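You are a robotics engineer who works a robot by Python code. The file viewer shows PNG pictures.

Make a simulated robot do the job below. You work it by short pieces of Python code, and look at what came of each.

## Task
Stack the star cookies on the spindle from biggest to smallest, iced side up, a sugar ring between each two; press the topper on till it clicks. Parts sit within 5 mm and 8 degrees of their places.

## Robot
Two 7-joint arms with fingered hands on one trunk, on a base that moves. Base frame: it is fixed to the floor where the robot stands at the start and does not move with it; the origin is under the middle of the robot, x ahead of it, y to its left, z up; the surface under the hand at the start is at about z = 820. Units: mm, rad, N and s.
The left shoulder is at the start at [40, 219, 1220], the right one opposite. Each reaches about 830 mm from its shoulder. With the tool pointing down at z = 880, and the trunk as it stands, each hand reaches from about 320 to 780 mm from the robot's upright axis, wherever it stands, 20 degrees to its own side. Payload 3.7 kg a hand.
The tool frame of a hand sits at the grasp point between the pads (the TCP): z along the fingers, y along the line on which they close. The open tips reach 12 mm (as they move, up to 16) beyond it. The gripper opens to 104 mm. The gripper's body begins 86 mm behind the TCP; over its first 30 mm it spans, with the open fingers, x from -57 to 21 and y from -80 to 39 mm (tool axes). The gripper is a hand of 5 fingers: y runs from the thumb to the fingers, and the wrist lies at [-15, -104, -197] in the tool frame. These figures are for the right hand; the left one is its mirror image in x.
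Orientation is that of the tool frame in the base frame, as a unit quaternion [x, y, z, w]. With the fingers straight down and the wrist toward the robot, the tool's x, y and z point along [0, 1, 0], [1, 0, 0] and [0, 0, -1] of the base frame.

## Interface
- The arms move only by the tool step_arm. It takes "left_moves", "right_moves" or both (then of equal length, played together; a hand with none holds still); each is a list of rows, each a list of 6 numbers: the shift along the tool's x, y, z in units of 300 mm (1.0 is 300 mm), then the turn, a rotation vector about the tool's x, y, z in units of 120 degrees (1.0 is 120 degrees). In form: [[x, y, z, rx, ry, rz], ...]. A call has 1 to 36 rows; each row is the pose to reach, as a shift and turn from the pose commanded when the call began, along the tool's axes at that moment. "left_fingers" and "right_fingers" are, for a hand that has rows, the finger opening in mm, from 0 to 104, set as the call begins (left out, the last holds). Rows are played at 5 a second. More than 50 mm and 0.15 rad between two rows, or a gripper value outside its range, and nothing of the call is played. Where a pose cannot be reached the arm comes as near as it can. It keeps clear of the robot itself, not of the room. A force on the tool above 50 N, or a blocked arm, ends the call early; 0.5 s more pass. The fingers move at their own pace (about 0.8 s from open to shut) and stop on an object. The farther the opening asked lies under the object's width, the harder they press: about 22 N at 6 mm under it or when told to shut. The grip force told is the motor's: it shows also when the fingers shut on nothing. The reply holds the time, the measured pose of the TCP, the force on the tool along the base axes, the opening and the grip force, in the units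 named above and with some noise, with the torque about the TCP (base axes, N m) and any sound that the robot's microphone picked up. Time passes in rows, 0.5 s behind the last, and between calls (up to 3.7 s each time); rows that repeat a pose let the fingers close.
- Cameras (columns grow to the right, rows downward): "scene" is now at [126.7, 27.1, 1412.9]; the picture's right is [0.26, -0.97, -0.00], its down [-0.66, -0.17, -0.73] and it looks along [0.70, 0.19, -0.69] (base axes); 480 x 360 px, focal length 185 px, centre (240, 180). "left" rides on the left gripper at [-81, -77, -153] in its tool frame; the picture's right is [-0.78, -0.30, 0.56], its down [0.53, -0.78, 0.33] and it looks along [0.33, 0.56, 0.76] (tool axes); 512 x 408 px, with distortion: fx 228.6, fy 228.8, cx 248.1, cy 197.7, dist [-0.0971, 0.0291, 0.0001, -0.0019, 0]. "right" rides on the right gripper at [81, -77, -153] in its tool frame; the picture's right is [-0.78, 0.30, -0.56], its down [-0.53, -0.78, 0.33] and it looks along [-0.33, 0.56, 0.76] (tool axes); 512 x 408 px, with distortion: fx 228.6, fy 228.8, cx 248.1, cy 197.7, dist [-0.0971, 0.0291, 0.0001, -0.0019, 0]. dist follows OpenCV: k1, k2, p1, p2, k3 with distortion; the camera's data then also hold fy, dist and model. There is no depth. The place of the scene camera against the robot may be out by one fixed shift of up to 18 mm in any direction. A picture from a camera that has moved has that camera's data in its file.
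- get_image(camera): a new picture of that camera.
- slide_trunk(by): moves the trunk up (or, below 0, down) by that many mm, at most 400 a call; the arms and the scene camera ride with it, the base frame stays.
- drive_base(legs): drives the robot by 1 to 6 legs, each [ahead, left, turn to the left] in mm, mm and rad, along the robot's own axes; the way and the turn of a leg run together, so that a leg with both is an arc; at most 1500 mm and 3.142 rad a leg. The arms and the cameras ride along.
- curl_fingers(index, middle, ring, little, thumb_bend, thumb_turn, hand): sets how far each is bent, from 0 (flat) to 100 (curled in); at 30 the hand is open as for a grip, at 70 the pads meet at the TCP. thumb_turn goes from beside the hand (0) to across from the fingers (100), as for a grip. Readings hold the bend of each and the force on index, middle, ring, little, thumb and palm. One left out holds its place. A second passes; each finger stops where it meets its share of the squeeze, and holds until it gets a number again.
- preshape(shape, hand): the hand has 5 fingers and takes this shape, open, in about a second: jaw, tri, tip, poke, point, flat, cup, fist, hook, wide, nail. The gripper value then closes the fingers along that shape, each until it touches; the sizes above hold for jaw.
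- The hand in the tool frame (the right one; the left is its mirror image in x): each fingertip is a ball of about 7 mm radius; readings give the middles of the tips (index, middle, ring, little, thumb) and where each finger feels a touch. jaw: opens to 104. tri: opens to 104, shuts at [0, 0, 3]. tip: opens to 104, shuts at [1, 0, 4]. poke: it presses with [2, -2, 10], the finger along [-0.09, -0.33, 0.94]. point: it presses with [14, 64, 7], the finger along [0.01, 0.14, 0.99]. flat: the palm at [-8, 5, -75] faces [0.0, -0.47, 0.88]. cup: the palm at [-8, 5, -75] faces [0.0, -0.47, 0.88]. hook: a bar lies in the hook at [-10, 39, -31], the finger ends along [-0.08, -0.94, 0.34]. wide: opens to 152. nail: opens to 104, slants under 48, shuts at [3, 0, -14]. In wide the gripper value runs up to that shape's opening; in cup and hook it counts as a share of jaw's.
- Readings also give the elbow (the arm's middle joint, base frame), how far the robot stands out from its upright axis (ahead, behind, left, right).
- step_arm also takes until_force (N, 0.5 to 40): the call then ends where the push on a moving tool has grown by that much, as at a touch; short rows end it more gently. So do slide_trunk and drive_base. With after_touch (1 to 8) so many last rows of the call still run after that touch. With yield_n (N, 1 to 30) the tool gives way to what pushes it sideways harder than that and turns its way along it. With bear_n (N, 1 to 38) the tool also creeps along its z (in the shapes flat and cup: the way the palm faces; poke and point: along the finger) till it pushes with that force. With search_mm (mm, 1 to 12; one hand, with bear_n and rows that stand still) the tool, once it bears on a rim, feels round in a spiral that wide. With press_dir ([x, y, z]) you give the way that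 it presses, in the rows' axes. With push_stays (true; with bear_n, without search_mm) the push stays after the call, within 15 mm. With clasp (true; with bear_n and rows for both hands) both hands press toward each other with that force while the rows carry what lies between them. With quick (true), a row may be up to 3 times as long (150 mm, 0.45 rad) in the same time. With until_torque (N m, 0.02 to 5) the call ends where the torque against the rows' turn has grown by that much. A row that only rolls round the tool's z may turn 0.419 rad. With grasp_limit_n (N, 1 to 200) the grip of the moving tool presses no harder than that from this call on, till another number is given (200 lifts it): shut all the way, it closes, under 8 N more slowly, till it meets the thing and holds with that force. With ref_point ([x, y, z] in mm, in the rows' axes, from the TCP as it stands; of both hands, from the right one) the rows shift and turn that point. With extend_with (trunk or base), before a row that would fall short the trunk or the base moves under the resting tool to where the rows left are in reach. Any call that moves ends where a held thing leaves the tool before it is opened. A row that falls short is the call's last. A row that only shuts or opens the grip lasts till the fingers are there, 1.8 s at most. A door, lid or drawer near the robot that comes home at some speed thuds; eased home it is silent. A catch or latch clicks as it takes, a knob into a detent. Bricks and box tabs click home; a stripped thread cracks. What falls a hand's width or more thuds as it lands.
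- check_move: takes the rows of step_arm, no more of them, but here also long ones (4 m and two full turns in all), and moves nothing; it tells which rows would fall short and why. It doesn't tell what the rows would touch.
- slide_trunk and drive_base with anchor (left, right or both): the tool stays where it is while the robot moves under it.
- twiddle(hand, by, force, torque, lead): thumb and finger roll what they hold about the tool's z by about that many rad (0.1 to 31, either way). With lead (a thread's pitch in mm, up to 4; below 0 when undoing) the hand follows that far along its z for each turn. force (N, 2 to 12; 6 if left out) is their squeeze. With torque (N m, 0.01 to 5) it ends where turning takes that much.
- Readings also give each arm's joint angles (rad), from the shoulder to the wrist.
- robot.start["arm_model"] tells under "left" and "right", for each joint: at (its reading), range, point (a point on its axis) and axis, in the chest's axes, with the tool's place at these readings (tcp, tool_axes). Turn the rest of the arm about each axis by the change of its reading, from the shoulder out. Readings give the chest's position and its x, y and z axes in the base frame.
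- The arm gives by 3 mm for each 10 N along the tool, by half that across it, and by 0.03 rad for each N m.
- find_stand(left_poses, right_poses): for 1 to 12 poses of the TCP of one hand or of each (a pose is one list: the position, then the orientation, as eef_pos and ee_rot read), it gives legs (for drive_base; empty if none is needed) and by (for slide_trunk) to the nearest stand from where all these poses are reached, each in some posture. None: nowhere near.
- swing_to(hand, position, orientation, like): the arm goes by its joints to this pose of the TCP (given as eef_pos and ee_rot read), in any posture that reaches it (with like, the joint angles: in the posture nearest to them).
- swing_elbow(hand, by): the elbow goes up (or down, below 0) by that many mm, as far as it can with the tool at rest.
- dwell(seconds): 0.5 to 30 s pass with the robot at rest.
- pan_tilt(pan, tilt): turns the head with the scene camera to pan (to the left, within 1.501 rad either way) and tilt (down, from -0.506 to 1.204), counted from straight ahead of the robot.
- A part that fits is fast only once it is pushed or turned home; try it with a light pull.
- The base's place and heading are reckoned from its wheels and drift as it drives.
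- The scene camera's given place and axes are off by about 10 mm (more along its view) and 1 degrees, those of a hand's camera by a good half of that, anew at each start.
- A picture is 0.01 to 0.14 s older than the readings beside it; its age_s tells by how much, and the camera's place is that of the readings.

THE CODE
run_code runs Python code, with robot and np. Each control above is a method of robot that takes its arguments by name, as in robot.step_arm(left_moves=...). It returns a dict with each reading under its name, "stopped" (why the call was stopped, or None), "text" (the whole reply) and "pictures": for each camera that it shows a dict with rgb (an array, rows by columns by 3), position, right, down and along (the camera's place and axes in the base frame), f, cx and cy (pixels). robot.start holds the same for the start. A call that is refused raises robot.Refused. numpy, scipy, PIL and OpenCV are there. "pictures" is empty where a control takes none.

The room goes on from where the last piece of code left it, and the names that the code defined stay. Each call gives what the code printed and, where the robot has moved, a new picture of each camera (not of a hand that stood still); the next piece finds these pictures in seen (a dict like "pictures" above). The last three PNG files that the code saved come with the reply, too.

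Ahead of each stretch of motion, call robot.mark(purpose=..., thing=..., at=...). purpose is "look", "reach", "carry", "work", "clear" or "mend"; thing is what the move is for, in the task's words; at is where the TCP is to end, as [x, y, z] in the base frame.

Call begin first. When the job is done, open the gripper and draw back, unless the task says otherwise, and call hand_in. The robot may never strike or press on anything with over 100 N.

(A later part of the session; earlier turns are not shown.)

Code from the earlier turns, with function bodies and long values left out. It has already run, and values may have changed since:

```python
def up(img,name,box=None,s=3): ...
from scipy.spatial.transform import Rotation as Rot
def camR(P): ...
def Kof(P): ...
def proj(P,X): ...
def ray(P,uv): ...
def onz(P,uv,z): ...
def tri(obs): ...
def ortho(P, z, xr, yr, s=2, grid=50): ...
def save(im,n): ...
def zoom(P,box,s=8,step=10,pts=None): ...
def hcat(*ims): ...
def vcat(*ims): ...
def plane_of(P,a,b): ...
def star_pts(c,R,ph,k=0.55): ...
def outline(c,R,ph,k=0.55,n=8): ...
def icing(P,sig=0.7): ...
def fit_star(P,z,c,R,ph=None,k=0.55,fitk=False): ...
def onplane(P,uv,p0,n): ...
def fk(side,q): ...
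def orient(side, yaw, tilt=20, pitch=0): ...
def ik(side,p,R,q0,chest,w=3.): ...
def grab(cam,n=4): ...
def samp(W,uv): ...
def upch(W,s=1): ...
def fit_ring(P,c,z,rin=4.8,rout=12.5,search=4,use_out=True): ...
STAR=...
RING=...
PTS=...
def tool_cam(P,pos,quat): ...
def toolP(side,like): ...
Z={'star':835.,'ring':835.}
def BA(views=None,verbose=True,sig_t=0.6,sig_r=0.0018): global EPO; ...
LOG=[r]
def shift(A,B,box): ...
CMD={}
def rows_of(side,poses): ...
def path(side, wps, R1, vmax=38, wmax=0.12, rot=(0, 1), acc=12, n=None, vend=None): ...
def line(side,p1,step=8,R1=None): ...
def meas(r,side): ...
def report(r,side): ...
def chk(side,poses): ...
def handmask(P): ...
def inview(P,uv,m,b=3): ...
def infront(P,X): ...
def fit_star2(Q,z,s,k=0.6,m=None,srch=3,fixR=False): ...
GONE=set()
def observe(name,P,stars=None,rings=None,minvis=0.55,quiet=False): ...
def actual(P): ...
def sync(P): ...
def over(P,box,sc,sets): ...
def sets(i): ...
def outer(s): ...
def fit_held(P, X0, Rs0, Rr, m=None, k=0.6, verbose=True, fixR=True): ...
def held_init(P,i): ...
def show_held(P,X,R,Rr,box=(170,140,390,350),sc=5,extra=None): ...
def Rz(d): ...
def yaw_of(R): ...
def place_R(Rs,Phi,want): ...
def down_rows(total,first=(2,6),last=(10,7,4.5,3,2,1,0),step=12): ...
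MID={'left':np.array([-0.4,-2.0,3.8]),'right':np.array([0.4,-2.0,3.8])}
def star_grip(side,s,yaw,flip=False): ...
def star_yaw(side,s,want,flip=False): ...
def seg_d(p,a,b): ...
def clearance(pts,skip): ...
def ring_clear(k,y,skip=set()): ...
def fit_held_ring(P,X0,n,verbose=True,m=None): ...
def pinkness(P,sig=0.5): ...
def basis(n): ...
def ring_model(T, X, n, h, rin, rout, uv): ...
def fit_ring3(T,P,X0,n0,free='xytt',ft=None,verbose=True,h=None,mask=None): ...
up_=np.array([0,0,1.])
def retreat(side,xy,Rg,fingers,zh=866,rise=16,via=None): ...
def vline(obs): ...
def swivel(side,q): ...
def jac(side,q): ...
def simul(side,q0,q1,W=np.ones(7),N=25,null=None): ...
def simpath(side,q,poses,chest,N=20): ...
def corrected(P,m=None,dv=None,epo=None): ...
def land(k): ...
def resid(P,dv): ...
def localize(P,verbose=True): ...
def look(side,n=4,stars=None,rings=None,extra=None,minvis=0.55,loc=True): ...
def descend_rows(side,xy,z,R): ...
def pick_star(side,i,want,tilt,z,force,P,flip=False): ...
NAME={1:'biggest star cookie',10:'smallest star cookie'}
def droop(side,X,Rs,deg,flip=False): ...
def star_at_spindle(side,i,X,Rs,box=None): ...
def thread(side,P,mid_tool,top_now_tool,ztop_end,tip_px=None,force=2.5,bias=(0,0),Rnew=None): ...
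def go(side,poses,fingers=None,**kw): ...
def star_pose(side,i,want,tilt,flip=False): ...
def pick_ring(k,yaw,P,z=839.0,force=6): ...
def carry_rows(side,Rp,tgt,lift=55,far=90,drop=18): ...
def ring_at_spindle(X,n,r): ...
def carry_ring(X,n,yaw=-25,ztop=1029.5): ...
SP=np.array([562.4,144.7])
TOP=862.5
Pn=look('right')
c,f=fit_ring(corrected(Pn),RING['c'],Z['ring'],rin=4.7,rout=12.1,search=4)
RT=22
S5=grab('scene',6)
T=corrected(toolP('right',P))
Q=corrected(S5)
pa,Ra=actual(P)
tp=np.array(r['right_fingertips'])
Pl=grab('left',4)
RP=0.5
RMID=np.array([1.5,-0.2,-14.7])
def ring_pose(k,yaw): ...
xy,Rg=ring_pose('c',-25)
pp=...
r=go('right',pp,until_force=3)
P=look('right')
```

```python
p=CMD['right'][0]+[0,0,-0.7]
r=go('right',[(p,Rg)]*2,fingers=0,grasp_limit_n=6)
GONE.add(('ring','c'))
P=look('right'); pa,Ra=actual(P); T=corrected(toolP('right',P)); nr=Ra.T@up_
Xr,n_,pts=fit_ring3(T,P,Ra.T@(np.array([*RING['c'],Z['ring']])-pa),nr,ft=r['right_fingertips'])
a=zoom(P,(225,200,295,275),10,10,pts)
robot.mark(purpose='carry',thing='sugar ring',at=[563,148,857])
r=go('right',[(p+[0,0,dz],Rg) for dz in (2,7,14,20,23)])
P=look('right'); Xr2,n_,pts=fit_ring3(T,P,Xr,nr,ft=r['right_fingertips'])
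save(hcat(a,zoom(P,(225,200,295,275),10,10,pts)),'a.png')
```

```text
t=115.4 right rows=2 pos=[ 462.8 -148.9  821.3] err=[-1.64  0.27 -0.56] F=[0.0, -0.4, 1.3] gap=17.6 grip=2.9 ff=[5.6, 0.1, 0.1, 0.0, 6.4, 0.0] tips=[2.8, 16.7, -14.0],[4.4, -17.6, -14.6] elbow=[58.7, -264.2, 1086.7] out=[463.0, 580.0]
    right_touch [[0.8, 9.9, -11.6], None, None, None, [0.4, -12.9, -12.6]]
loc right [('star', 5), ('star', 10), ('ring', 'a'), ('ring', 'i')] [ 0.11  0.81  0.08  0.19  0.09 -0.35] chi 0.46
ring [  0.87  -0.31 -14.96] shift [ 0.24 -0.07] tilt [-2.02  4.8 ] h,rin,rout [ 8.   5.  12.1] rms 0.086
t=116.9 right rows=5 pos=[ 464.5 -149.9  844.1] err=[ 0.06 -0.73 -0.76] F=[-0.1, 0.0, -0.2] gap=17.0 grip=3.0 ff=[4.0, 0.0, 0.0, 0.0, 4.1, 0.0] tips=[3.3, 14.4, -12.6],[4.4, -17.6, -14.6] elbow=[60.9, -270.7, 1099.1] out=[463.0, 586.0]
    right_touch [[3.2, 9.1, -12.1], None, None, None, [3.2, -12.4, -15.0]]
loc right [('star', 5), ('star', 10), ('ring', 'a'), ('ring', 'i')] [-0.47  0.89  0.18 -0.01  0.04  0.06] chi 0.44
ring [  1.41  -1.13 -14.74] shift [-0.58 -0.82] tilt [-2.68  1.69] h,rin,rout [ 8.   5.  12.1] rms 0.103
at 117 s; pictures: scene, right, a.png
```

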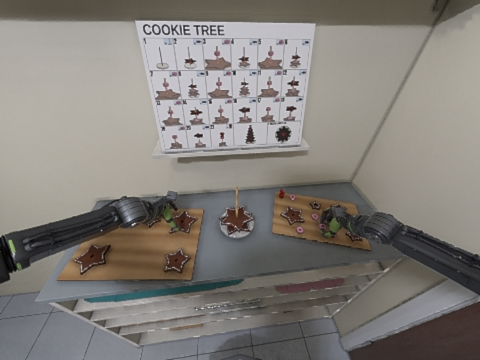

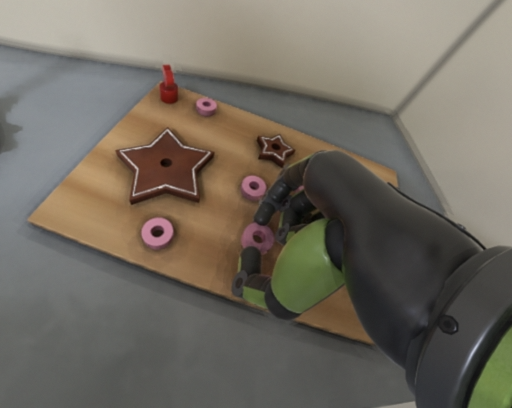

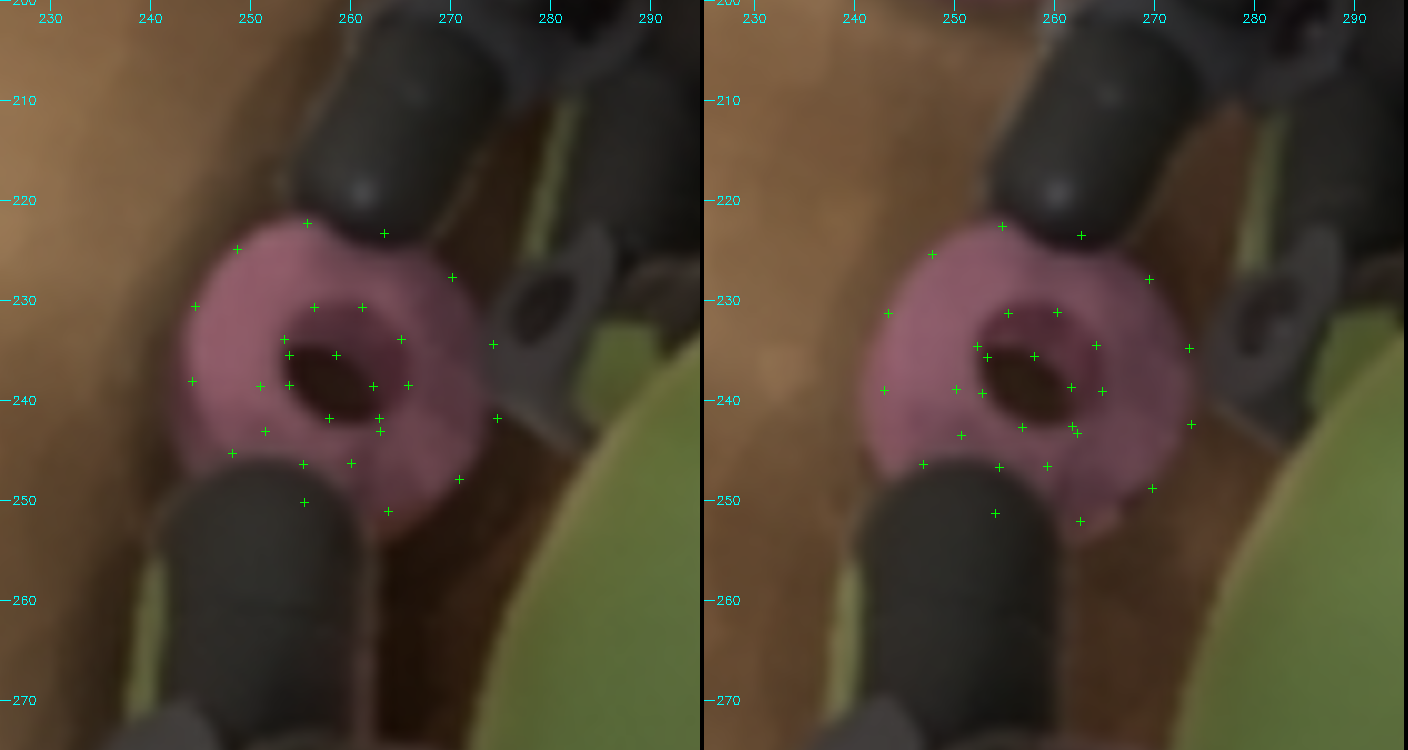

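```python
RMID=np.array([2.8,-0.4,-14.5])
def ring_at_spindle(X,n,r):
    P=look('right',6); T=corrected(toolP('right',P))
    X,n_,pts=fit_ring3(T,P,X,n,ft=r['right_fingertips']); pa,Ra=actual(P)
    t=proj(corrected(P),[[*SP,PTS['tip'][2]]]); print('tcp',pa,'top',pa+Ra@X,'mid',pa+Ra@(X-4*n_),'SP',SP,'tip px',t,'mid px',proj(T,X-4*n_))
    c=proj(T,X)[0].round(); b=(c[0]-20,c[1]-18,c[0]+20,c[1]+22)
    save(hcat(zoom(P,b,16,5),zoom(P,b,16,5,np.vstack([pts[:20],t]))),'a.png')
    return P,X,n_
def carry_ring(X,n,yaw=-25,ztop=1029.5,lift=55):
    Rp=Rz(yaw-yaw_of(CMD['right'][1]))@CMD['right'][1]; tgt=np.array([*SP,ztop])-Rp@X
    robot.mark(purpose='carry',thing='sugar ring',at=[tgt[0],tgt[1],TOP+9-(Rp@X)[2]])
    pp=carry_rows('right',Rp,tgt,far=70,lift=lift); r=go('right',pp)
    if r['stopped']: return None,X,n
    return ring_at_spindle(X,n,r)
sync(P)
P,Xr,nr2=carry_ring(Xr2,nr,lift=30)
```

```text
sync right [-0.65  1.27 -0.89] [ 4.46  2.72 -2.92]
t=121.5 right rows=18 pos=[ 564.5  145.9 1014.5] err=[-0.82 -2.09 -0.82] F=[0.0, 0.1, 0.1] gap=16.9 grip=2.9 ff=[4.0, 0.0, 0.1, 0.1, 4.0, 0.1] tips=[3.3, 14.4, -12.6],[4.4, -17.6, -14.6] elbow=[279.4, -99.3, 1052.2] out=[465.0, 415.0]
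    right_touch [[2.6, 11.3, -13.2], None, None, None, [3.3, -12.0, -14.4]]
loc right [('star', 3)] [-0.38  0.33 -0.12  0.08  0.2   0.17] chi 0.26
ring [  1.71  -0.84 -14.62] shift [-0.33  0.29] tilt [-0.55  1.89] h,rin,rout [ 8.   5.  12.1] rms 0.041
tcp [ 565.93  145.89 1015.62] top [ 563.41  142.81 1029.81] mid [ 563.29  142.81 1025.81] SP [562.4 144.7] tip px [[252.54 242.87]] mid px [[256.93 238.48]]
at 122 s; pictures: scene, right, a.png
```

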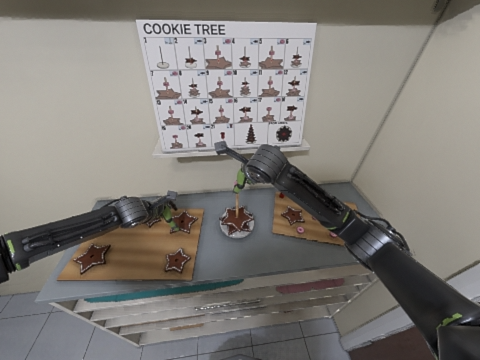

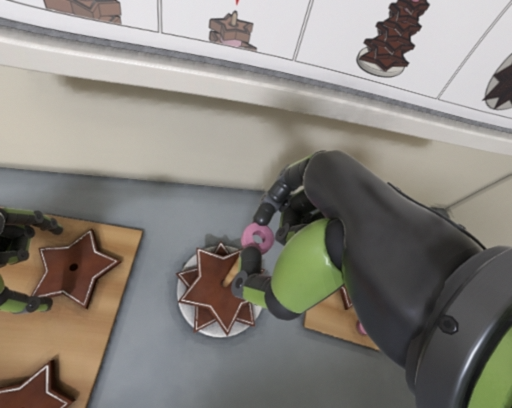

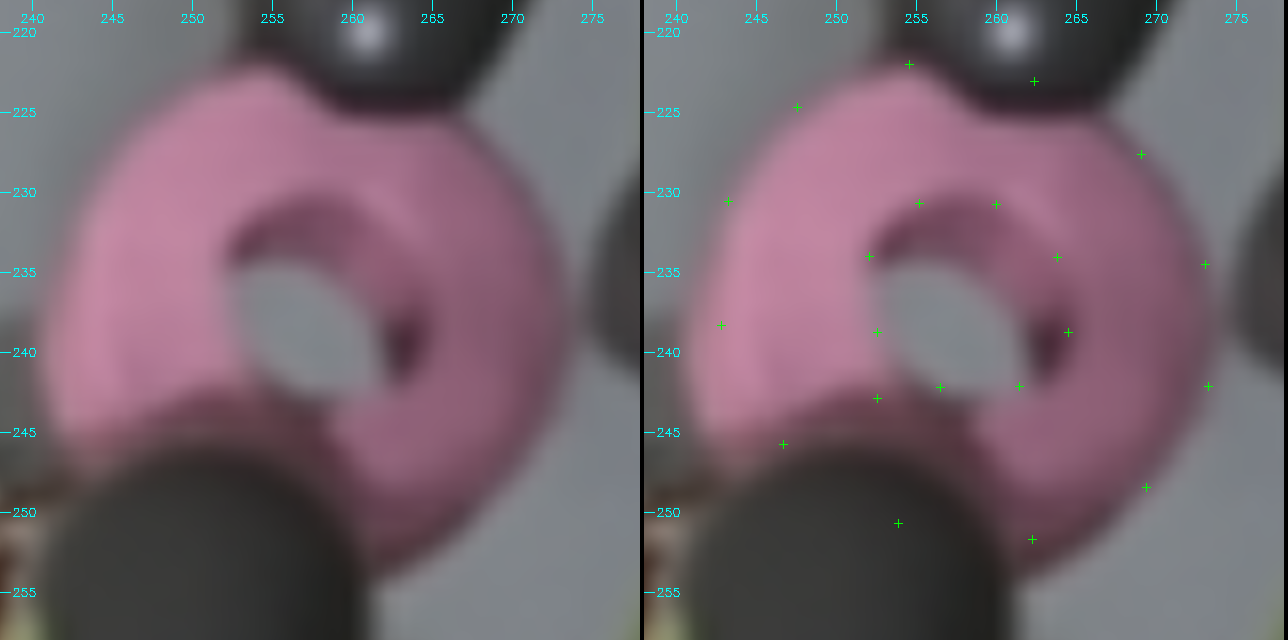

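```python
def to_stud(side,P,mid_tool,top_tool,ztop=1019.0,sp=None):
    pa,Ra=sync(P); sp=SP if sp is None else sp
    m=pa+Ra@mid_tool; zt=(pa+Ra@top_tool)[2]; d=np.r_[sp-m[:2],0]; p,Rc=CMD[side]; H=zt-ztop
    return go(side,[(p+d*a+[0,0,-H*b],Rc) for a,b in ((.7,.08),(1,.3),(1,.6),(1,.85),(1,1))],until_force=2.5)
r=to_stud('right',P,Xr-4*nr2,Xr)
P,Xr,nr2=ring_at_spindle(Xr,nr,r)
```

```text
sync right [ 0.61 -2.1   0.3 ] [-1.78 -0.01 -3.23]
t=122.8 right rows=5 pos=[ 563.5  148.2 1003.9] err=[-1.55  0.42 -0.91] F=[-0.2, 0.7, 0.3] gap=16.9 grip=2.9 ff=[3.9, 0.1, 0.0, 0.0, 4.0, 0.0] tips=[3.3, 14.4, -12.6],[4.4, -17.6, -14.6] elbow=[276.4, -99.2, 1046.4] out=[465.0, 414.0]
    right_touch [[2.9, 11.4, -13.1], None, None, None, [2.4, -11.8, -14.0]]
loc right [('star', 3)] [ 0.12  0.68  0.47  0.57 -0.07 -0.02] chi 0.41
ring [  1.79  -1.07 -14.58] shift [-0.09 -0.23] tilt [-3.   -2.87] h,rin,rout [ 8.   5.  12.1] rms 0.091
tcp [ 566.03  149.02 1003.76] top [ 563.34  146.09 1017.94] mid [ 563.45  145.81 1013.95] SP [562.4 144.7] tip px [[260.4  237.19]] mid px [[257.06 238.39]]
at 123 s; pictures: scene, right, a.png
```

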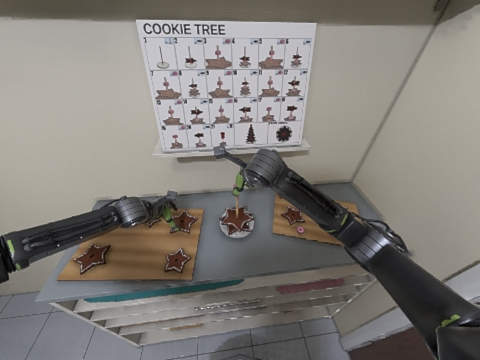

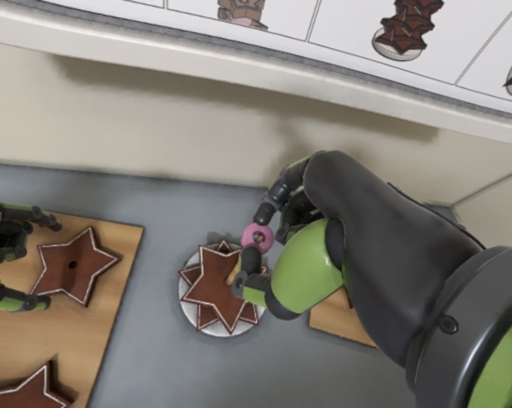

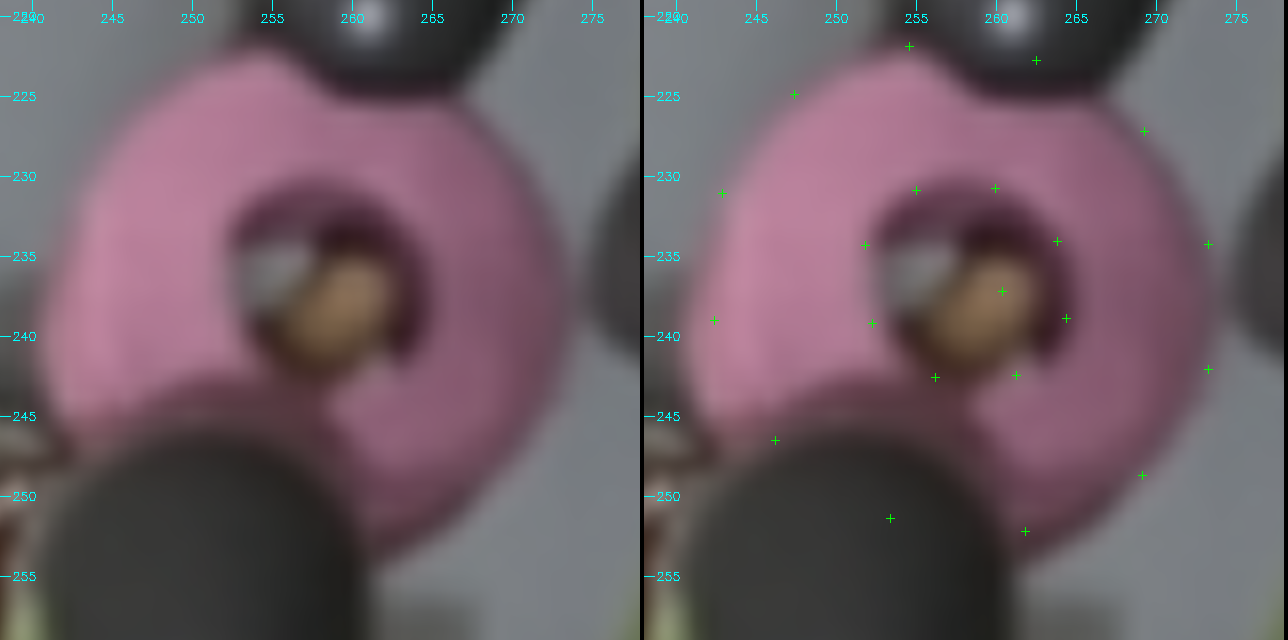

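```python
def thread(side,P,mid_tool,top_tool,ztop_end,tip_px=None,force=2.5,gain=1.0,first=(0.3,1.3,2.8,4.5,6.5,9,13)):
    Q=corrected(P); pa,Ra=sync(P)
    sp=SP if tip_px is None else onz(Q,tip_px,PTS['tip'][2])[0,:2]
    m=pa+Ra@mid_tool; zt=(pa+Ra@top_tool)[2]; d=np.r_[sp-m[:2],0]*gain; print('spindle',sp,'correction',d[:2],'top z',zt)
    p,Rc=CMD[side]; total=zt-ztop_end
    first=[a for a in first if a<total-5] or [0.5]
    last=[a for a in (10,7,4.5,3,2,1,0) if total-a>first[-1]+.3]
    rows=down_rows(total,first=first,last=last)
    pp=[(p+d*(0.7 if j==0 else 1)+[0,0,-dz],Rc) for j,dz in enumerate(rows)]
    r=go(side,pp,until_force=force)
    P=look(side,4); pa,Ra=sync(P); print('top now',pa+Ra@top_tool)
    return r,P
r,P=thread('right',P,Xr-2*nr,Xr,868,tip_px=(260.3,236.9),gain=0.85)
save(zoom(P,(160,130,360,340),5,20),'a.png')
```

```text
sync right [ 0.98  1.24 -1.05] [ 0.29  0.69 -2.95]
spindle [562.63 144.74] correction [-0.61 -1.14] top z 1017.9410587600604
t=131.0 right rows=24 pos=[563.3 147.6 856. ] err=[-2.12 -0.28  2.18] F=[0.2, 0.2, 1.2] gap=16.6 grip=4.3 ff=[4.9, 0.0, 0.1, 0.0, 5.1, 0.1] tips=[3.3, 14.4, -12.6],[4.4, -17.6, -14.6] elbow=[227.4, -98.8, 999.9] out=[465.0, 418.0]
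    right_touch [[2.8, 10.0, -11.6], None, None, None, [2.8, -11.3, -13.4]]
   STOP stopped in row 24 (right hand): the force on the tool changed by as much as was asked; the
loc right [] [0. 0. 0. 0. 0. 0.] chi 0.0
sync right [ 0.79 -0.22  1.07] [-2.35  0.42 -2.8 ]
top now [561.4  144.48 871.26]
at 131 s; pictures: scene, right, a.png
```

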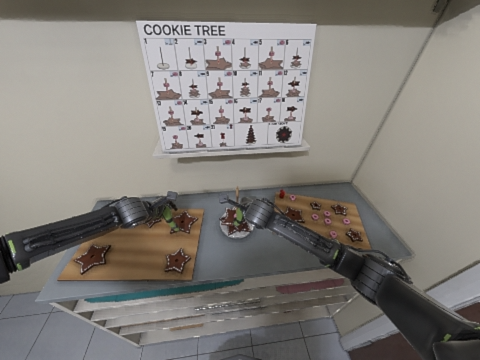

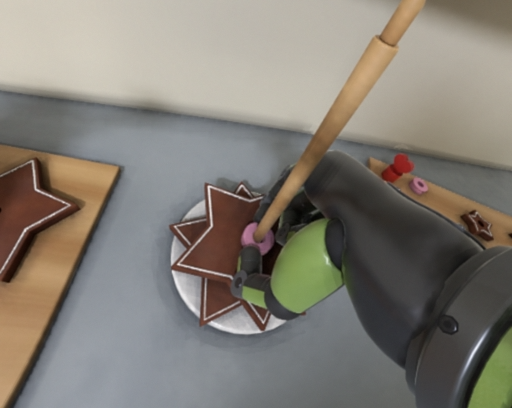

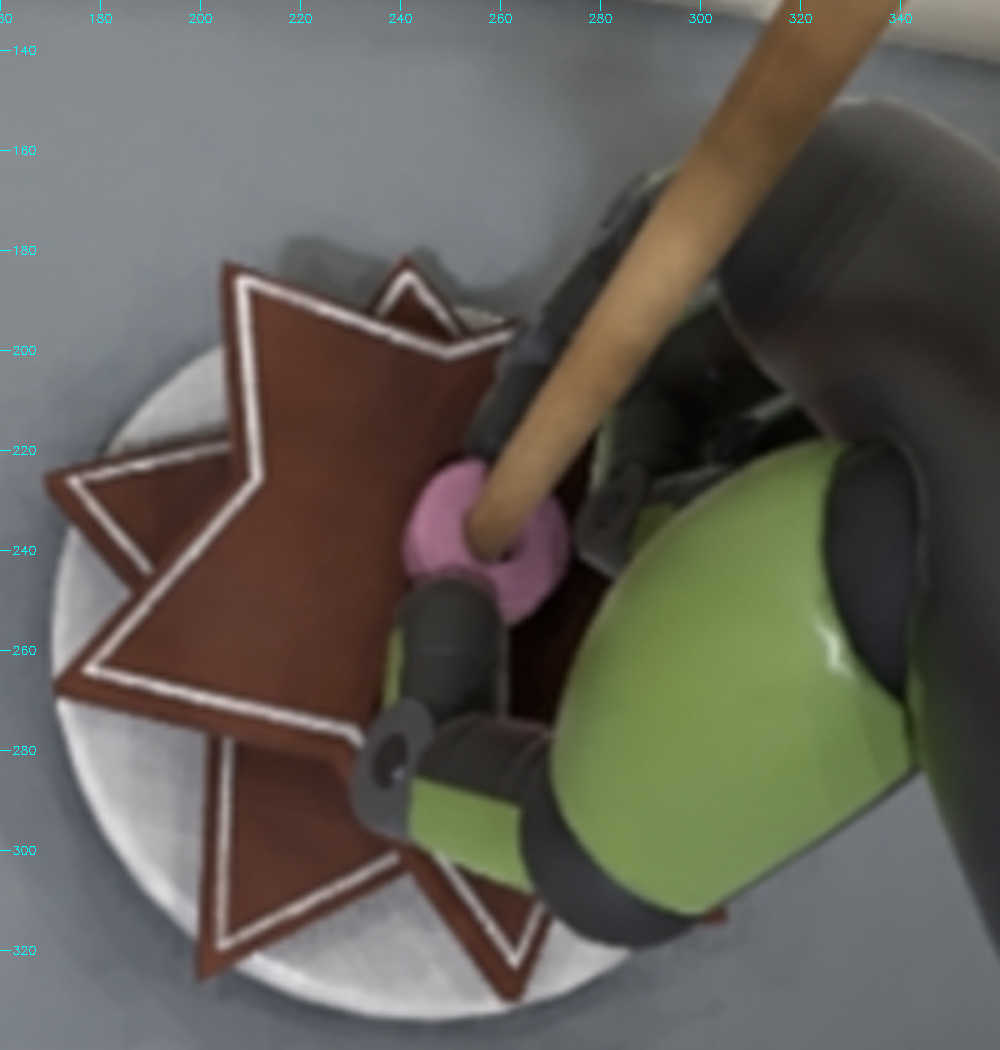

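```python
def ring_clear(k,y,skip=set()):
    u=np.array([np.cos(np.radians(y)),np.sin(np.radians(y))])
    return clearance([np.array(RING[k])+s*u for s in (25,33,40,-26,-38,-50)],GONE|skip|{('ring',k)})
ys=(-70,-60,-50,-40,-30,-20,-10,0,10,20,30)
def table(skip=set()):
    print('   ',ys)
    for k in RING:
        if ('ring',k) not in GONE|skip: print(k,[round(ring_clear(k,y,skip)) for y in ys])
table()
table({('ring','d'),('ring','i'),('star',5),('ring','a')})
table({('ring','d'),('ring','i'),('star',5),('ring','a'),('ring','e')})
table({('ring','d'),('ring','i'),('star',5),('ring','a'),('ring','e'),('ring','f'),('star',8)})
```

```text
(-70, -60, -50, -40, -30, -20, -10, 0, 10, 20, 30)
a [10, 3, -2, -6, -8, -8, -8, -7, -5, -5, -5]
d [14, 21, 15, 8, 2, -2, -4, -1, 4, 11, 18]
e [-2, 3, 1, 1, -2, -4, -2, 5, 11, 5, -2]
f [6, 0, -6, -13, -19, -14, -13, -7, 1, 5, -2]
g [-5, 0, -6, -13, -19, -14, -8, -3, -6, -7, -8]
h [11, 6, 0, -6, -8, -6, -7, -7, -6, -3, 0]
i [11, 11, 5, 4, 6, 11, 15, 16, 19, 17, 11]
    (-70, -60, -50, -40, -30, -20, -10, 0, 10, 20, 30)
e [0, 3, 1, 1, -2, -4, -2, 5, 11, 5, -2]
f [6, 0, -6, -13, -19, -14, -7, -2, 4, 5, -2]
g [-5, 0, -6, -13, -19, -14, -8, -3, -6, -7, -8]
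h [11, 6, 0, -6, -8, -6, -7, -7, -6, -3, 0]
    (-70, -60, -50, -40, -30, -20, -10, 0, 10, 20, 30)
f [6, 0, -6, -13, -19, -14, -7, -2, 4, 9, 13]
g [-2, 0, -6, -13, -19, -14, -8, -3, -6, -7, -8]
h [11, 6, 0, -6, -8, -6, -7, -7, -6, -3, 0]
    (-70, -60, -50, -40, -30, -20, -10, 0, 10, 20, 30)
g [27, 31, 27, 21, 14, 7, 1, -3, -6, -7, -8]
h [21, 15, 7, 0, -6, -6, -5, -5, -6, -1, 6]
at 131 s; pictures: none, as the robot has not moved
```

```python
def retreat(side,xy,Rg,zh=866,rise=16,outd=75):
    p,Rc=CMD[side]; y=yaw_of(Rc); out=Rz(y)@np.array([0,1. if side=='left' else -1.,0])
    pp0=[(p+[0,0,.6],Rc),(p+[0,0,1.8],Rc)]
    CMD[side]=(p+[0,0,1.8],Rc); e=np.array([*xy,zh]); top=max(p[2]+rise+8,zh+28)
    a=p+[0,0,rise+6]+22*out; u=e-a; u[2]=0; u/=np.linalg.norm(u); v=out+1.3*u; v/=np.linalg.norm(v)
    b=a+outd*v; b[2]=top
    if top>930: b[0]=min(b[0],550)
    u=e-b; u[2]=0; u/=np.linalg.norm(u); c=e-30*u; c[2]=zh+26+0.2*(top-zh-28)
    pp=path(side,[p+[0,0,rise+2],a,b,c,e],Rg,rot=(0.2,1),acc=12,vmax=42)
    CMD[side]=(p,Rc)
    return pp0+pp
xy,Rg=ring_pose('d',-50)
robot.mark(purpose='clear',thing='sugar ring',at=[*xy,848])
pp=retreat('right',xy,Rg,zh=848); print(np.array([q for q,_ in pp])); chk('right',pp)
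r=go('right',pp,fingers=35)
```

```text
[[ 564.09  147.38  857.67]
 [ 564.09  147.38  858.87]
 [ 564.02  147.23  862.58]
 [ 563.5   146.11  868.62]
 [ 560.54  139.76  876.34]
 [ 553.78  124.5   878.58]
 [ 544.67  102.69  879.74]
 [ 533.44   74.63  880.31]
 [ 520.91   41.23  880.08]
 [ 507.46    4.34  879.41]
 [ 493.79  -33.79  878.47]
 [ 480.65  -70.77  877.17]
 [ 468.76 -104.29  874.4 ]
 [ 458.75 -132.48  870.07]
 [ 451.05 -154.17  864.59]
 [ 445.74 -169.11  858.83]
 [ 442.55 -178.11  853.86]
 [ 440.84 -182.92  850.37]
 [ 439.89 -185.61  848.  ]]
19 every row is in reach
right fingertips at the last pose, as now bent (base frame): [[447.0, -198.0, 862.0], [415.0, -202.0, 896.0], [400.0, -211.0, 897.0], [390.0, -218.0, 898.0], [425.0, -174.0, 863.0]]
t=136.5 right rows=19 pos=[ 439.1 -185.6  850.4] err=[-0.79  0.01  2.4 ] F=[0.5, -0.1, 0.0] gap=35.0 grip=0.0 ff=[0.0, 0.1, 0.1, 0.0, 0.0, 0.0] tips=[1.8, 24.9, -14.2],[1.3, -25.9, -14.8] elbow=[57.8, -282.8, 1137.2] out=[463.0, 597.0]
at 136 s; pictures: scene, right
```

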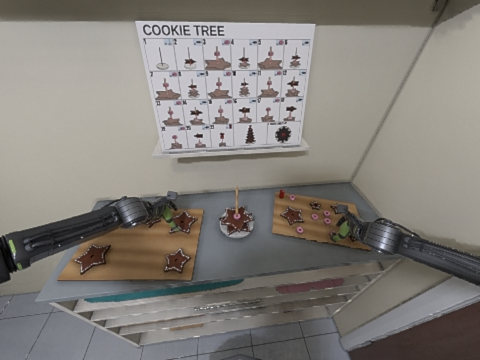

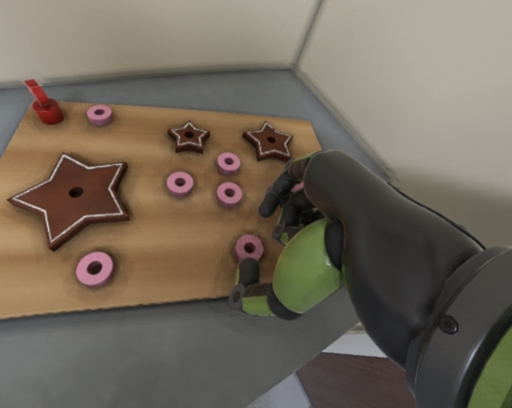

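```python
def star_pose(side,i,want,tilt,flip=False):
    s=STAR[i]; y=star_yaw(side,s,want,flip); c,g=star_grip(side,s,y,flip); R=orient(side,y,tilt,0.2)
    return c-(R@MID[side])[:2],R,g
PL=look('left')
Xh,Rsh,r=pick_star('left',3,6,20,837.4,9,PL)
```

```text
loc left [('star', 3)] [-0.73  0.96 -0.71  0.08  0.08  0.11] chi 0.54
sync left [-2.25  0.8  -0.16] [ 6.26 -1.97  4.22]
to [602.46 362.64] from [600.24 363.44 865.84]
t=138.2 left rows=7 pos=[601.7 363.6 839.8] err=[-0.76  0.96  2.4 ] F=[1.1, 1.0, 2.1] gap=78.8 grip=0.1 ff=[0.0, 0.0, 0.0, 0.0, 2.4, 0.1] tips=[0.4, 46.0, 3.7],[-0.5, -48.2, 3.3] elbow=[298.3, 625.5, 1134.1] out=[456.0, 597.0]
    left_touch [None, None, None, None, [5.4, -51.9, 10.7]]
t=139.1 left rows=2 pos=[601.9 364.3 839.9] err=[-0.56  1.66  2.5 ] F=[-0.2, 0.3, 3.1] gap=63.7 grip=4.2 ff=[2.1, 0.1, 0.0, 0.0, 3.7, 0.0] tips=[-0.1, 38.5, 4.3],[-1.7, -40.6, 2.8] elbow=[298.3, 625.5, 1134.1] out=[455.0, 597.0]
    left_touch [[3.6, 37.2, 7.7], None, None, None, [2.9, -40.4, 9.0]]
loc left [] [0. 0. 0. 0. 0. 0.] chi 0.0
held [-14.35  -0.59   6.42] shift [ 1.22 -3.32  1.14] rot deg [ 0.59  0.4  -0.68] -47.4 0.65
tcp [604.38 363.1  839.31]
at 139 s; pictures: scene, left, a.png
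```

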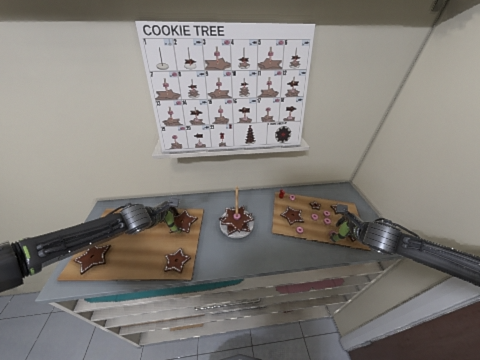

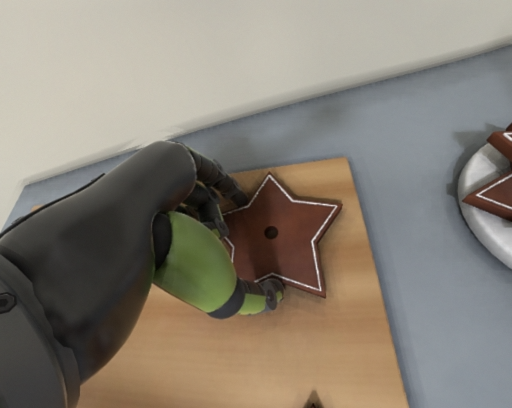

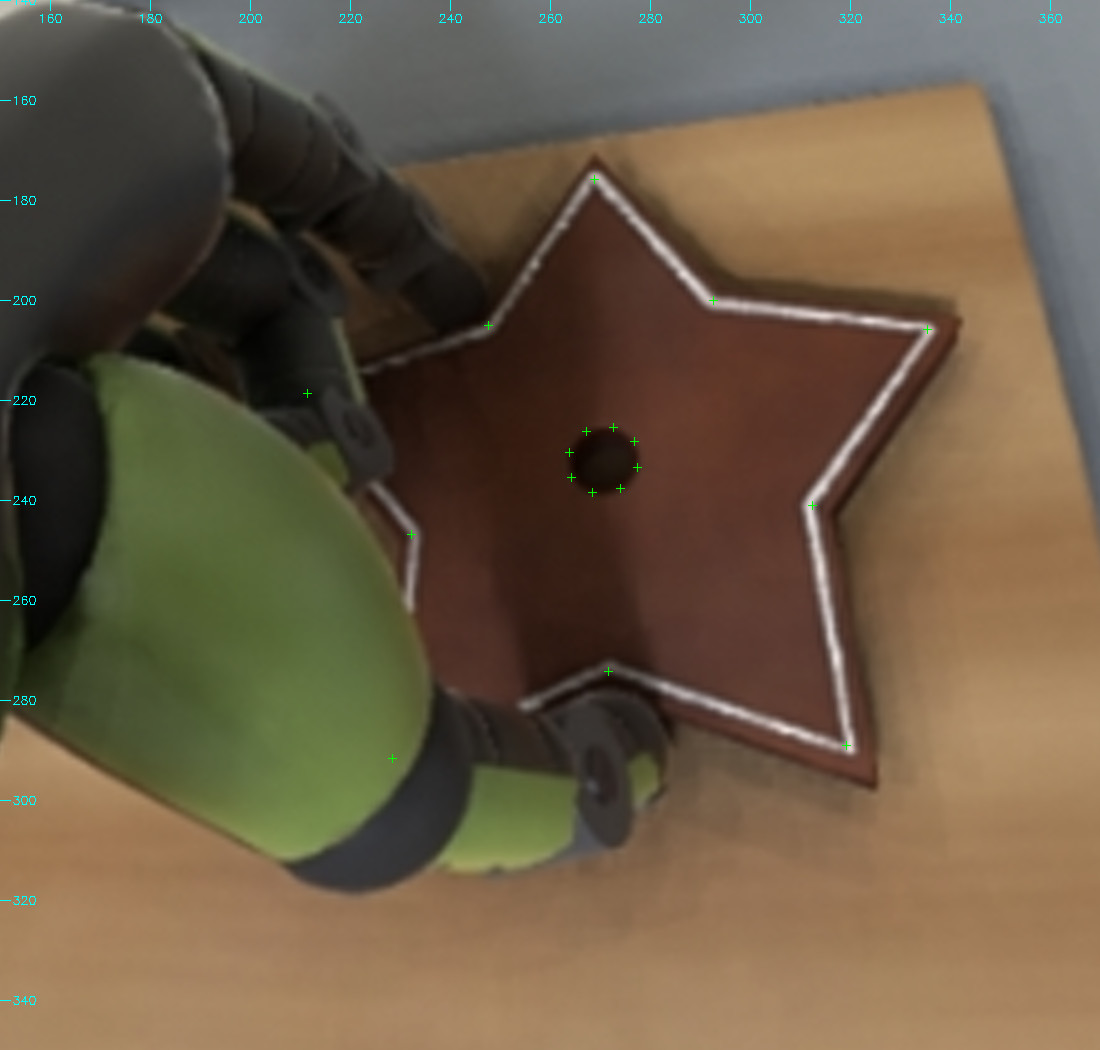

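```python
r=go('left',[CMD['left']]*3,fingers=0,grasp_limit_n=9)
P=look('left'); Xh,Rsh=fit_held(P,Xh,Rsh,STAR[3][2]*1.012,k=0.585)
```

```text
t=140.1 left rows=3 pos=[601.7 364.3 840. ] err=[-0.76  1.66  2.6 ] F=[-0.9, 0.8, 4.3] gap=61.5 grip=8.8 ff=[9.1, 0.1, 0.1, 0.1, 10.9, 0.0] tips=[0.1, 36.5, 4.3],[-0.8, -38.5, 3.5] elbow=[298.3, 625.5, 1134.1] out=[455.0, 597.0]
    left_touch [[1.0, 33.7, 4.9], None, None, None, [1.1, -36.3, 5.0]]
loc left [] [0. 0. 0. 0. 0. 0.] chi 0.0
held [-14.25  -0.96   6.81] shift [-0.25  0.27 -0.41] rot deg [-0.46 -0.21  0.11] -46.5 0.67
at 140 s; pictures: scene
```

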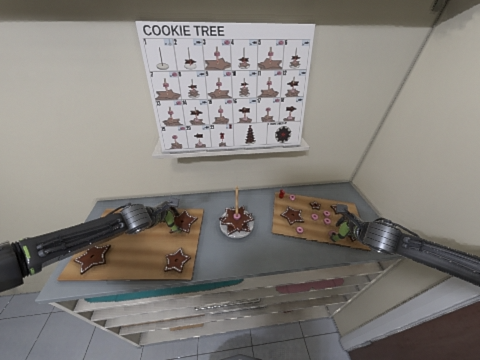

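```python
SPH=np.array([(3,52,-35,9),(6,30,-82,11),(5,43,-58,9),(-11,30,-82,11),(-28,30,-82,11),(-46,27,-85,11),(-9,28,-34,9),(-25,26,-42,9),(-38,22,-50,9),(-3,0,-105,24),(-34,0,-105,24),(-15,-50,-135,42),(-15,-104,-197,62),(81,-77,-153,36)],float)
def ledge_clear(side,poses):
    S=SPH.copy(); S[:,0]*=(1 if side=='right' else -1); best=1e9
    for p,R in poses:
        X=p+S[:,:3]@R.T
        d=np.c_[np.maximum(590+0.097*(X[:,1]+95)-X[:,0],0),np.maximum(np.maximum(-97-X[:,1],X[:,1]-384),0),np.maximum(1101-X[:,2],0)]
        best=min(best,(np.linalg.norm(d,axis=1)-S[:,3]).min())
    return round(best,1)
def pick_star(side,i,want,tilt,z,force,P,flip=False):
    xy,Rg,g=star_pose(side,i,want,tilt,flip); sync(P)
    robot.mark(purpose='reach',thing=NAME[i],at=[*xy,z])
    r=go(side,descend_rows(side,xy,z,Rg))
    r=go(side,[CMD[side]]*5,fingers=0,grasp_limit_n=force)
    GONE.add(('star',i))
    P=look(side); X0,Rs0=held_init(P,i); k=0.585 if i<5 else 0.595
    X,Rs=fit_held(P,X0,Rs0,STAR[i][2]*(1+(0.6-k)*.8),k=k)
    print('tcp',actual(P)[0]); save(show_held(P,X,Rs,STAR[i][2],(170,150,350,330)),'a.png')
    return X,Rs,r
def carry_star(side,i,X,Rs,Phi,want,dr=3,ztop=1030.5,flip=False,run=True,lift=55):
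    Xp,Rsp=droop(side,X,Rs,dr,flip); Rp=place_R(Rsp,Phi,want); tgt=np.array([*SP,ztop])-Rp@Xp
    pp=carry_rows(side,Rp,tgt,far=STAR[i][2]+45,drop=16,lift=lift); lc=ledge_clear(side,pp)
    print('yaw',yaw_of(Rp),'ledge',lc); chk(side,pp)
    if not run or lc<6: return None,Xp,Rsp
    robot.mark(purpose='carry',thing=NAME[i],at=[tgt[0],tgt[1],tgt[2]-(ztop-845-17.7*(i-1))])
    r=go(side,pp)
    if r['stopped']: return None,X,Rs
    return star_at_spindle(side,i,Xp,Rsp)
P,Xh,Rsh=carry_star('left',3,Xh,Rsh,70.5,16)
```

```text
yaw 17.203122058652742 ledge 14.7
16 every row is in reach
left fingertips at the last pose, as now bent (base frame): [[594.0, 169.0, 1028.0], [546.0, 186.0, 1079.0], [538.0, 201.0, 1080.0], [533.0, 213.0, 1080.0], [522.0, 146.0, 1029.0]]
t=143.8 left rows=16 pos=[ 557.8  158.  1033.5] err=[-0.81 -2.17  1.49] F=[-0.8, -0.5, -0.2] gap=60.4 grip=8.9 ff=[8.4, 0.0, 0.0, 0.1, 8.5, 0.1] tips=[0.2, 36.0, 4.1],[-0.8, -38.5, 3.5] elbow=[354.0, 500.1, 1215.6] out=[312.0, 598.0]
    left_touch [[1.7, 33.7, 3.8], None, None, None, [0.1, -34.2, 2.4]]
loc left [('star', 5), ('star', 6), ('ring', 'a'), ('ring', 'i')] [-0.97 -0.64  0.03 -0.29  0.42 -0.01] chi 0.39
held [-13.48  -0.31   7.83] shift [ 0.74 -0.26 -0.49] rot deg [ 0.88 -0.57  0.8 ] -28.5 0.66
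tcp [ 559.12  159.08 1031.15] hole [ 563.33  144.26 1029.5 ] mid [ 563.27  144.33 1025.5 ] normal [ 0.81 -0.97 57.29] phase 71.31806931200492 SP [562.4 144.7]
tip px [[271.49 238.61]]
at 144 s; pictures: scene, left, a.png
```

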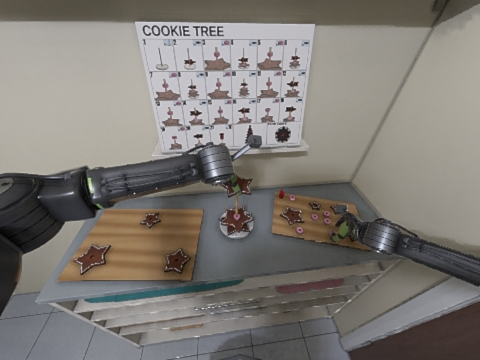

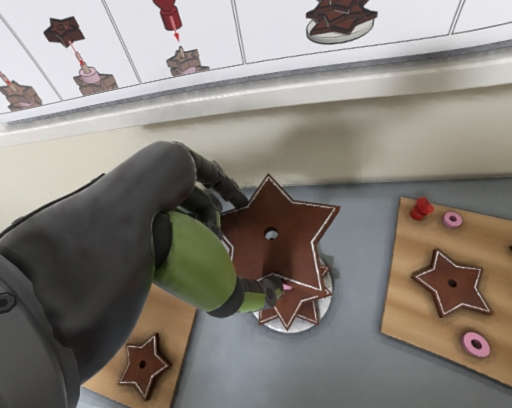

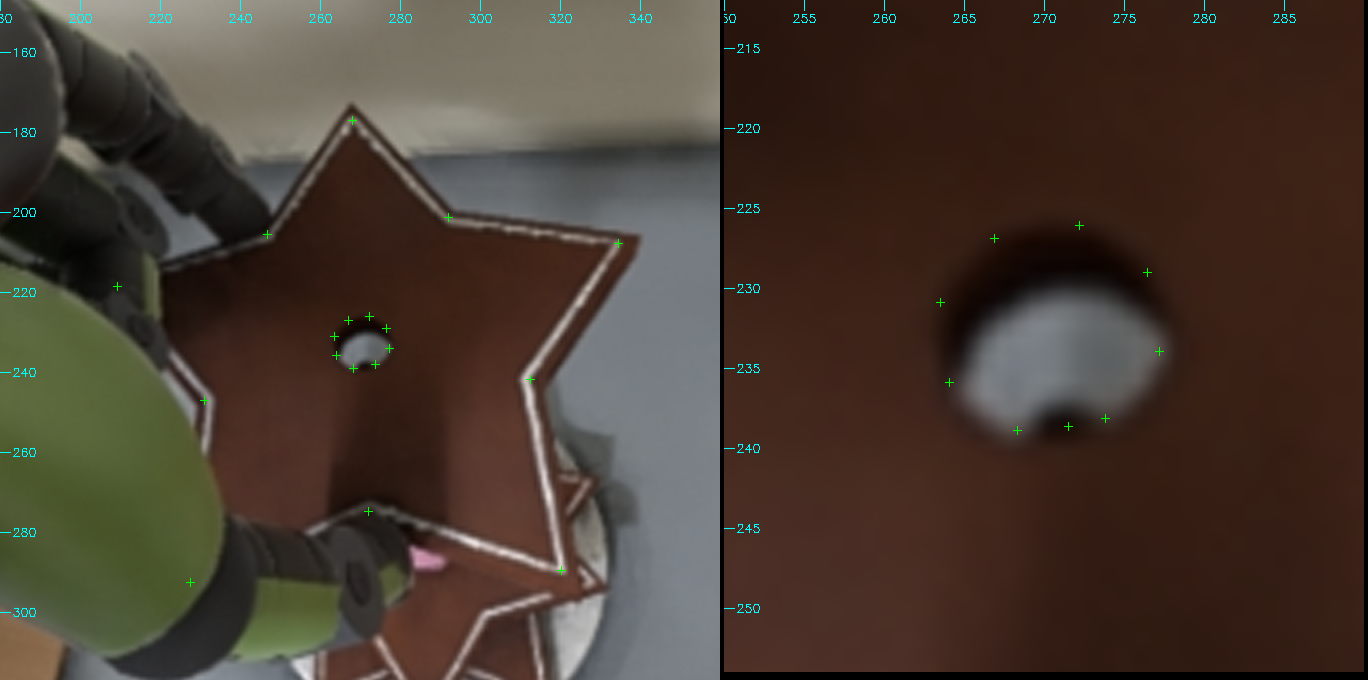

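```python
FS=(0.5,3,6.5,10,12.5,14.5,16.5,19,23)
r,P=thread('left',P,Xh-4*Rsh[:,2],Xh,877,tip_px=(271.2,238.6),gain=0.85,first=FS)
Xh,Rsh=fit_held(P,Xh,Rsh,STAR[3][2]*1.012,k=0.585); pa,Ra=actual(P); print(pa+Ra@Xh,Ra@Rsh[:,2]*57.3)
```

```text
sync left [ 0.52 -1.09 -0.86] [ 2.79 -3.52  1.06]
spindle [562.43 144.94] correction [-0.71  0.52] top z 1029.49629473469
t=152.0 left rows=25 pos=[556.3 159.2 882.6] err=[-2.11 -0.4   3.95] F=[-0.3, -0.8, 2.0] gap=59.6 grip=8.9 ff=[8.5, 0.0, 0.1, 0.1, 9.0, 0.0] tips=[0.6, 36.8, 4.2],[-1.8, -39.4, 2.8] elbow=[345.4, 485.4, 1136.9] out=[308.0, 599.0]
    left_touch [[-0.6, 33.2, 4.1], None, None, None, [-1.5, -32.5, 2.9]]
   STOP stopped in row 25 (left hand): the force on the tool changed by as much as was asked; the 
loc left [] [0. 0. 0. 0. 0. 0.] chi 0.0
sync left [ 0.65  0.35 -0.33] [ 4.5  -1.51  0.89]
top now [561.15 144.73 880.59]
held [-14.94  -0.23   6.66] shift [-0.66 -0.66  1.29] rot deg [-2.    1.72  0.14] -28.6 0.66
[561.58 143.86 881.85] [-0.41  1.2  57.29]
at 152 s; pictures: scene, left
```

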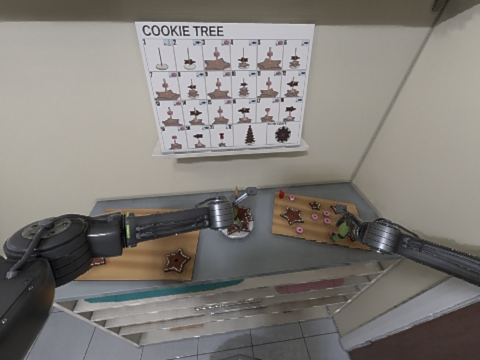

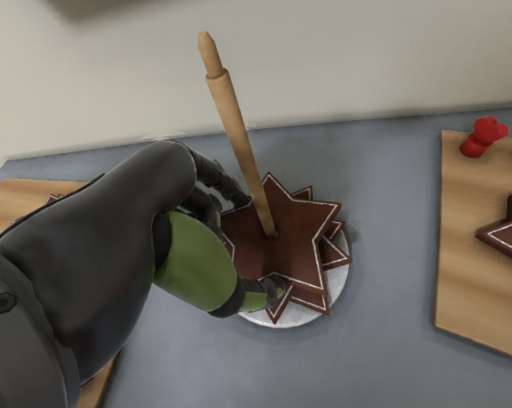

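```python
xy,Rg,g=star_pose('left',4,38,20); print(xy,g,yaw_of(Rg))
robot.mark(purpose='clear',thing=NAME[3],at=[*xy,866])
pp=retreat('left',xy,Rg); print(ledge_clear('left',pp)); chk('left',pp)
r=go('left',pp,fingers=73)
def pick_ring(k,yaw,P,z=820.6,force=6):
    sync(P); Q=corrected(P); c,f=fit_ring(Q,RING[k],Z['ring'],rin=4.7,rout=12.1,search=2); print('ring seen',c-RING[k],round(f))
    if np.linalg.norm(c-RING[k])<4 and f<-40: RING[k]=list(c)
    xy,Rg=ring_pose(k,yaw)
    robot.mark(purpose='reach',thing='sugar ring',at=[*xy,z])
    r=go('right',descend_rows('right',xy,z,Rg))
    if np.linalg.norm(r['right_contact_force'])>9: print('too much force'); return None,None,r
    r=go('right',[CMD['right']]*3,fingers=0,grasp_limit_n=force)
    GONE.add(('ring',k))
    P=look('right'); pa,Ra=actual(P); T=corrected(toolP('right',P)); n0=Ra.T@up_
    X,n,pts=fit_ring3(T,P,Ra.T@(np.array([*RING[k],Z['ring']])-pa),n0,ft=r['right_fingertips'])
    print('tcp',pa); save(zoom(P,(225,200,295,275),8,10,pts),'a.png')
    return X,n0,r
Xr,nr,r=pick_ring('d',-50,look('right'))
```

```text
[516.08 638.87] 62.27704217279435 37.82225867356627
93.4
24 every row is in reach
left fingertips at the last pose, as now bent (base frame): [[546.0, 662.0, 865.0], [496.0, 660.0, 920.0], [484.0, 673.0, 922.0], [475.0, 682.0, 921.0], [487.0, 614.0, 866.0]]
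t=158.4 left rows=24 pos=[514.7 640.3 867.5] err=[-1.38  1.43  1.5 ] F=[-0.3, -0.6, 0.4] gap=72.6 grip=0.0 ff=[0.1, 0.1, 0.0, 0.0, 0.0, 0.1] tips=[-0.6, 43.8, 3.8],[-0.3, -45.2, 3.5] elbow=[150.7, 760.1, 1187.4] out=[582.0, 596.0]
loc right [('star', 5), ('star', 8), ('star', 10), ('ring', 'a'), ('ring', 'e'), ('ring', 'f'), ('ring', 'g'), ('ring', 'i')] [ 0.21  0.68 -0.35 -0.24 -0.05  0.29] chi 0.4
sync right [-0.01  2.2   2.96] [-2.88  5.42  1.96]
ring seen [ 0.12 -0.14] -65
t=160.0 right rows=7 pos=[ 438.8 -187.7  822.6] err=[-1.2  -1.95  2.  ] F=[-1.4, -0.5, 5.4] gap=35.2 grip=0.0 ff=[0.1, 0.0, 0.3, 0.1, 5.3, 0.0] tips=[1.8, 24.9, -14.2],[1.5, -25.2, -14.8] elbow=[56.3, -272.2, 1115.3] out=[582.0, 590.0]
    right_touch [None, None, [-33.8, 30.4, -28.5], None, [-4.1, -28.0, -8.5]]
t=161.1 right rows=3 pos=[ 438.8 -187.1  821.8] err=[-1.2  -1.35  1.2 ] F=[1.1, -1.6, 5.1] gap=19.9 grip=5.0 ff=[2.8, 0.1, 0.0, 0.1, 4.1, 0.1] tips=[3.4, 11.7, -13.3],[1.8, -22.4, -14.9] elbow=[57.5, -273.3, 1111.4] out=[582.0, 590.0]
    right_touch [[-0.4, 11.1, -9.9], None, None, None, [-0.9, -22.2, -10.6]]
loc right [('star', 5), ('star', 8), ('star', 10), ('ring', 'a'), ('ring', 'e'), ('ring', 'f'), ('ring', 'g'), ('ring', 'i')] [-1.   -0.65 -0.18 -0.31 -0.09  0.05] chi 0.48
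ring [  2.7   -3.71 -14.38] shift [ 0.13 -2.52] tilt [0.15 1.75] h,rin,rout [ 8.   5.  12.1] rms 0.101
tcp [ 440.4  -186.47  822.17]
at 161 s; pictures: scene, right, left, a.png
```

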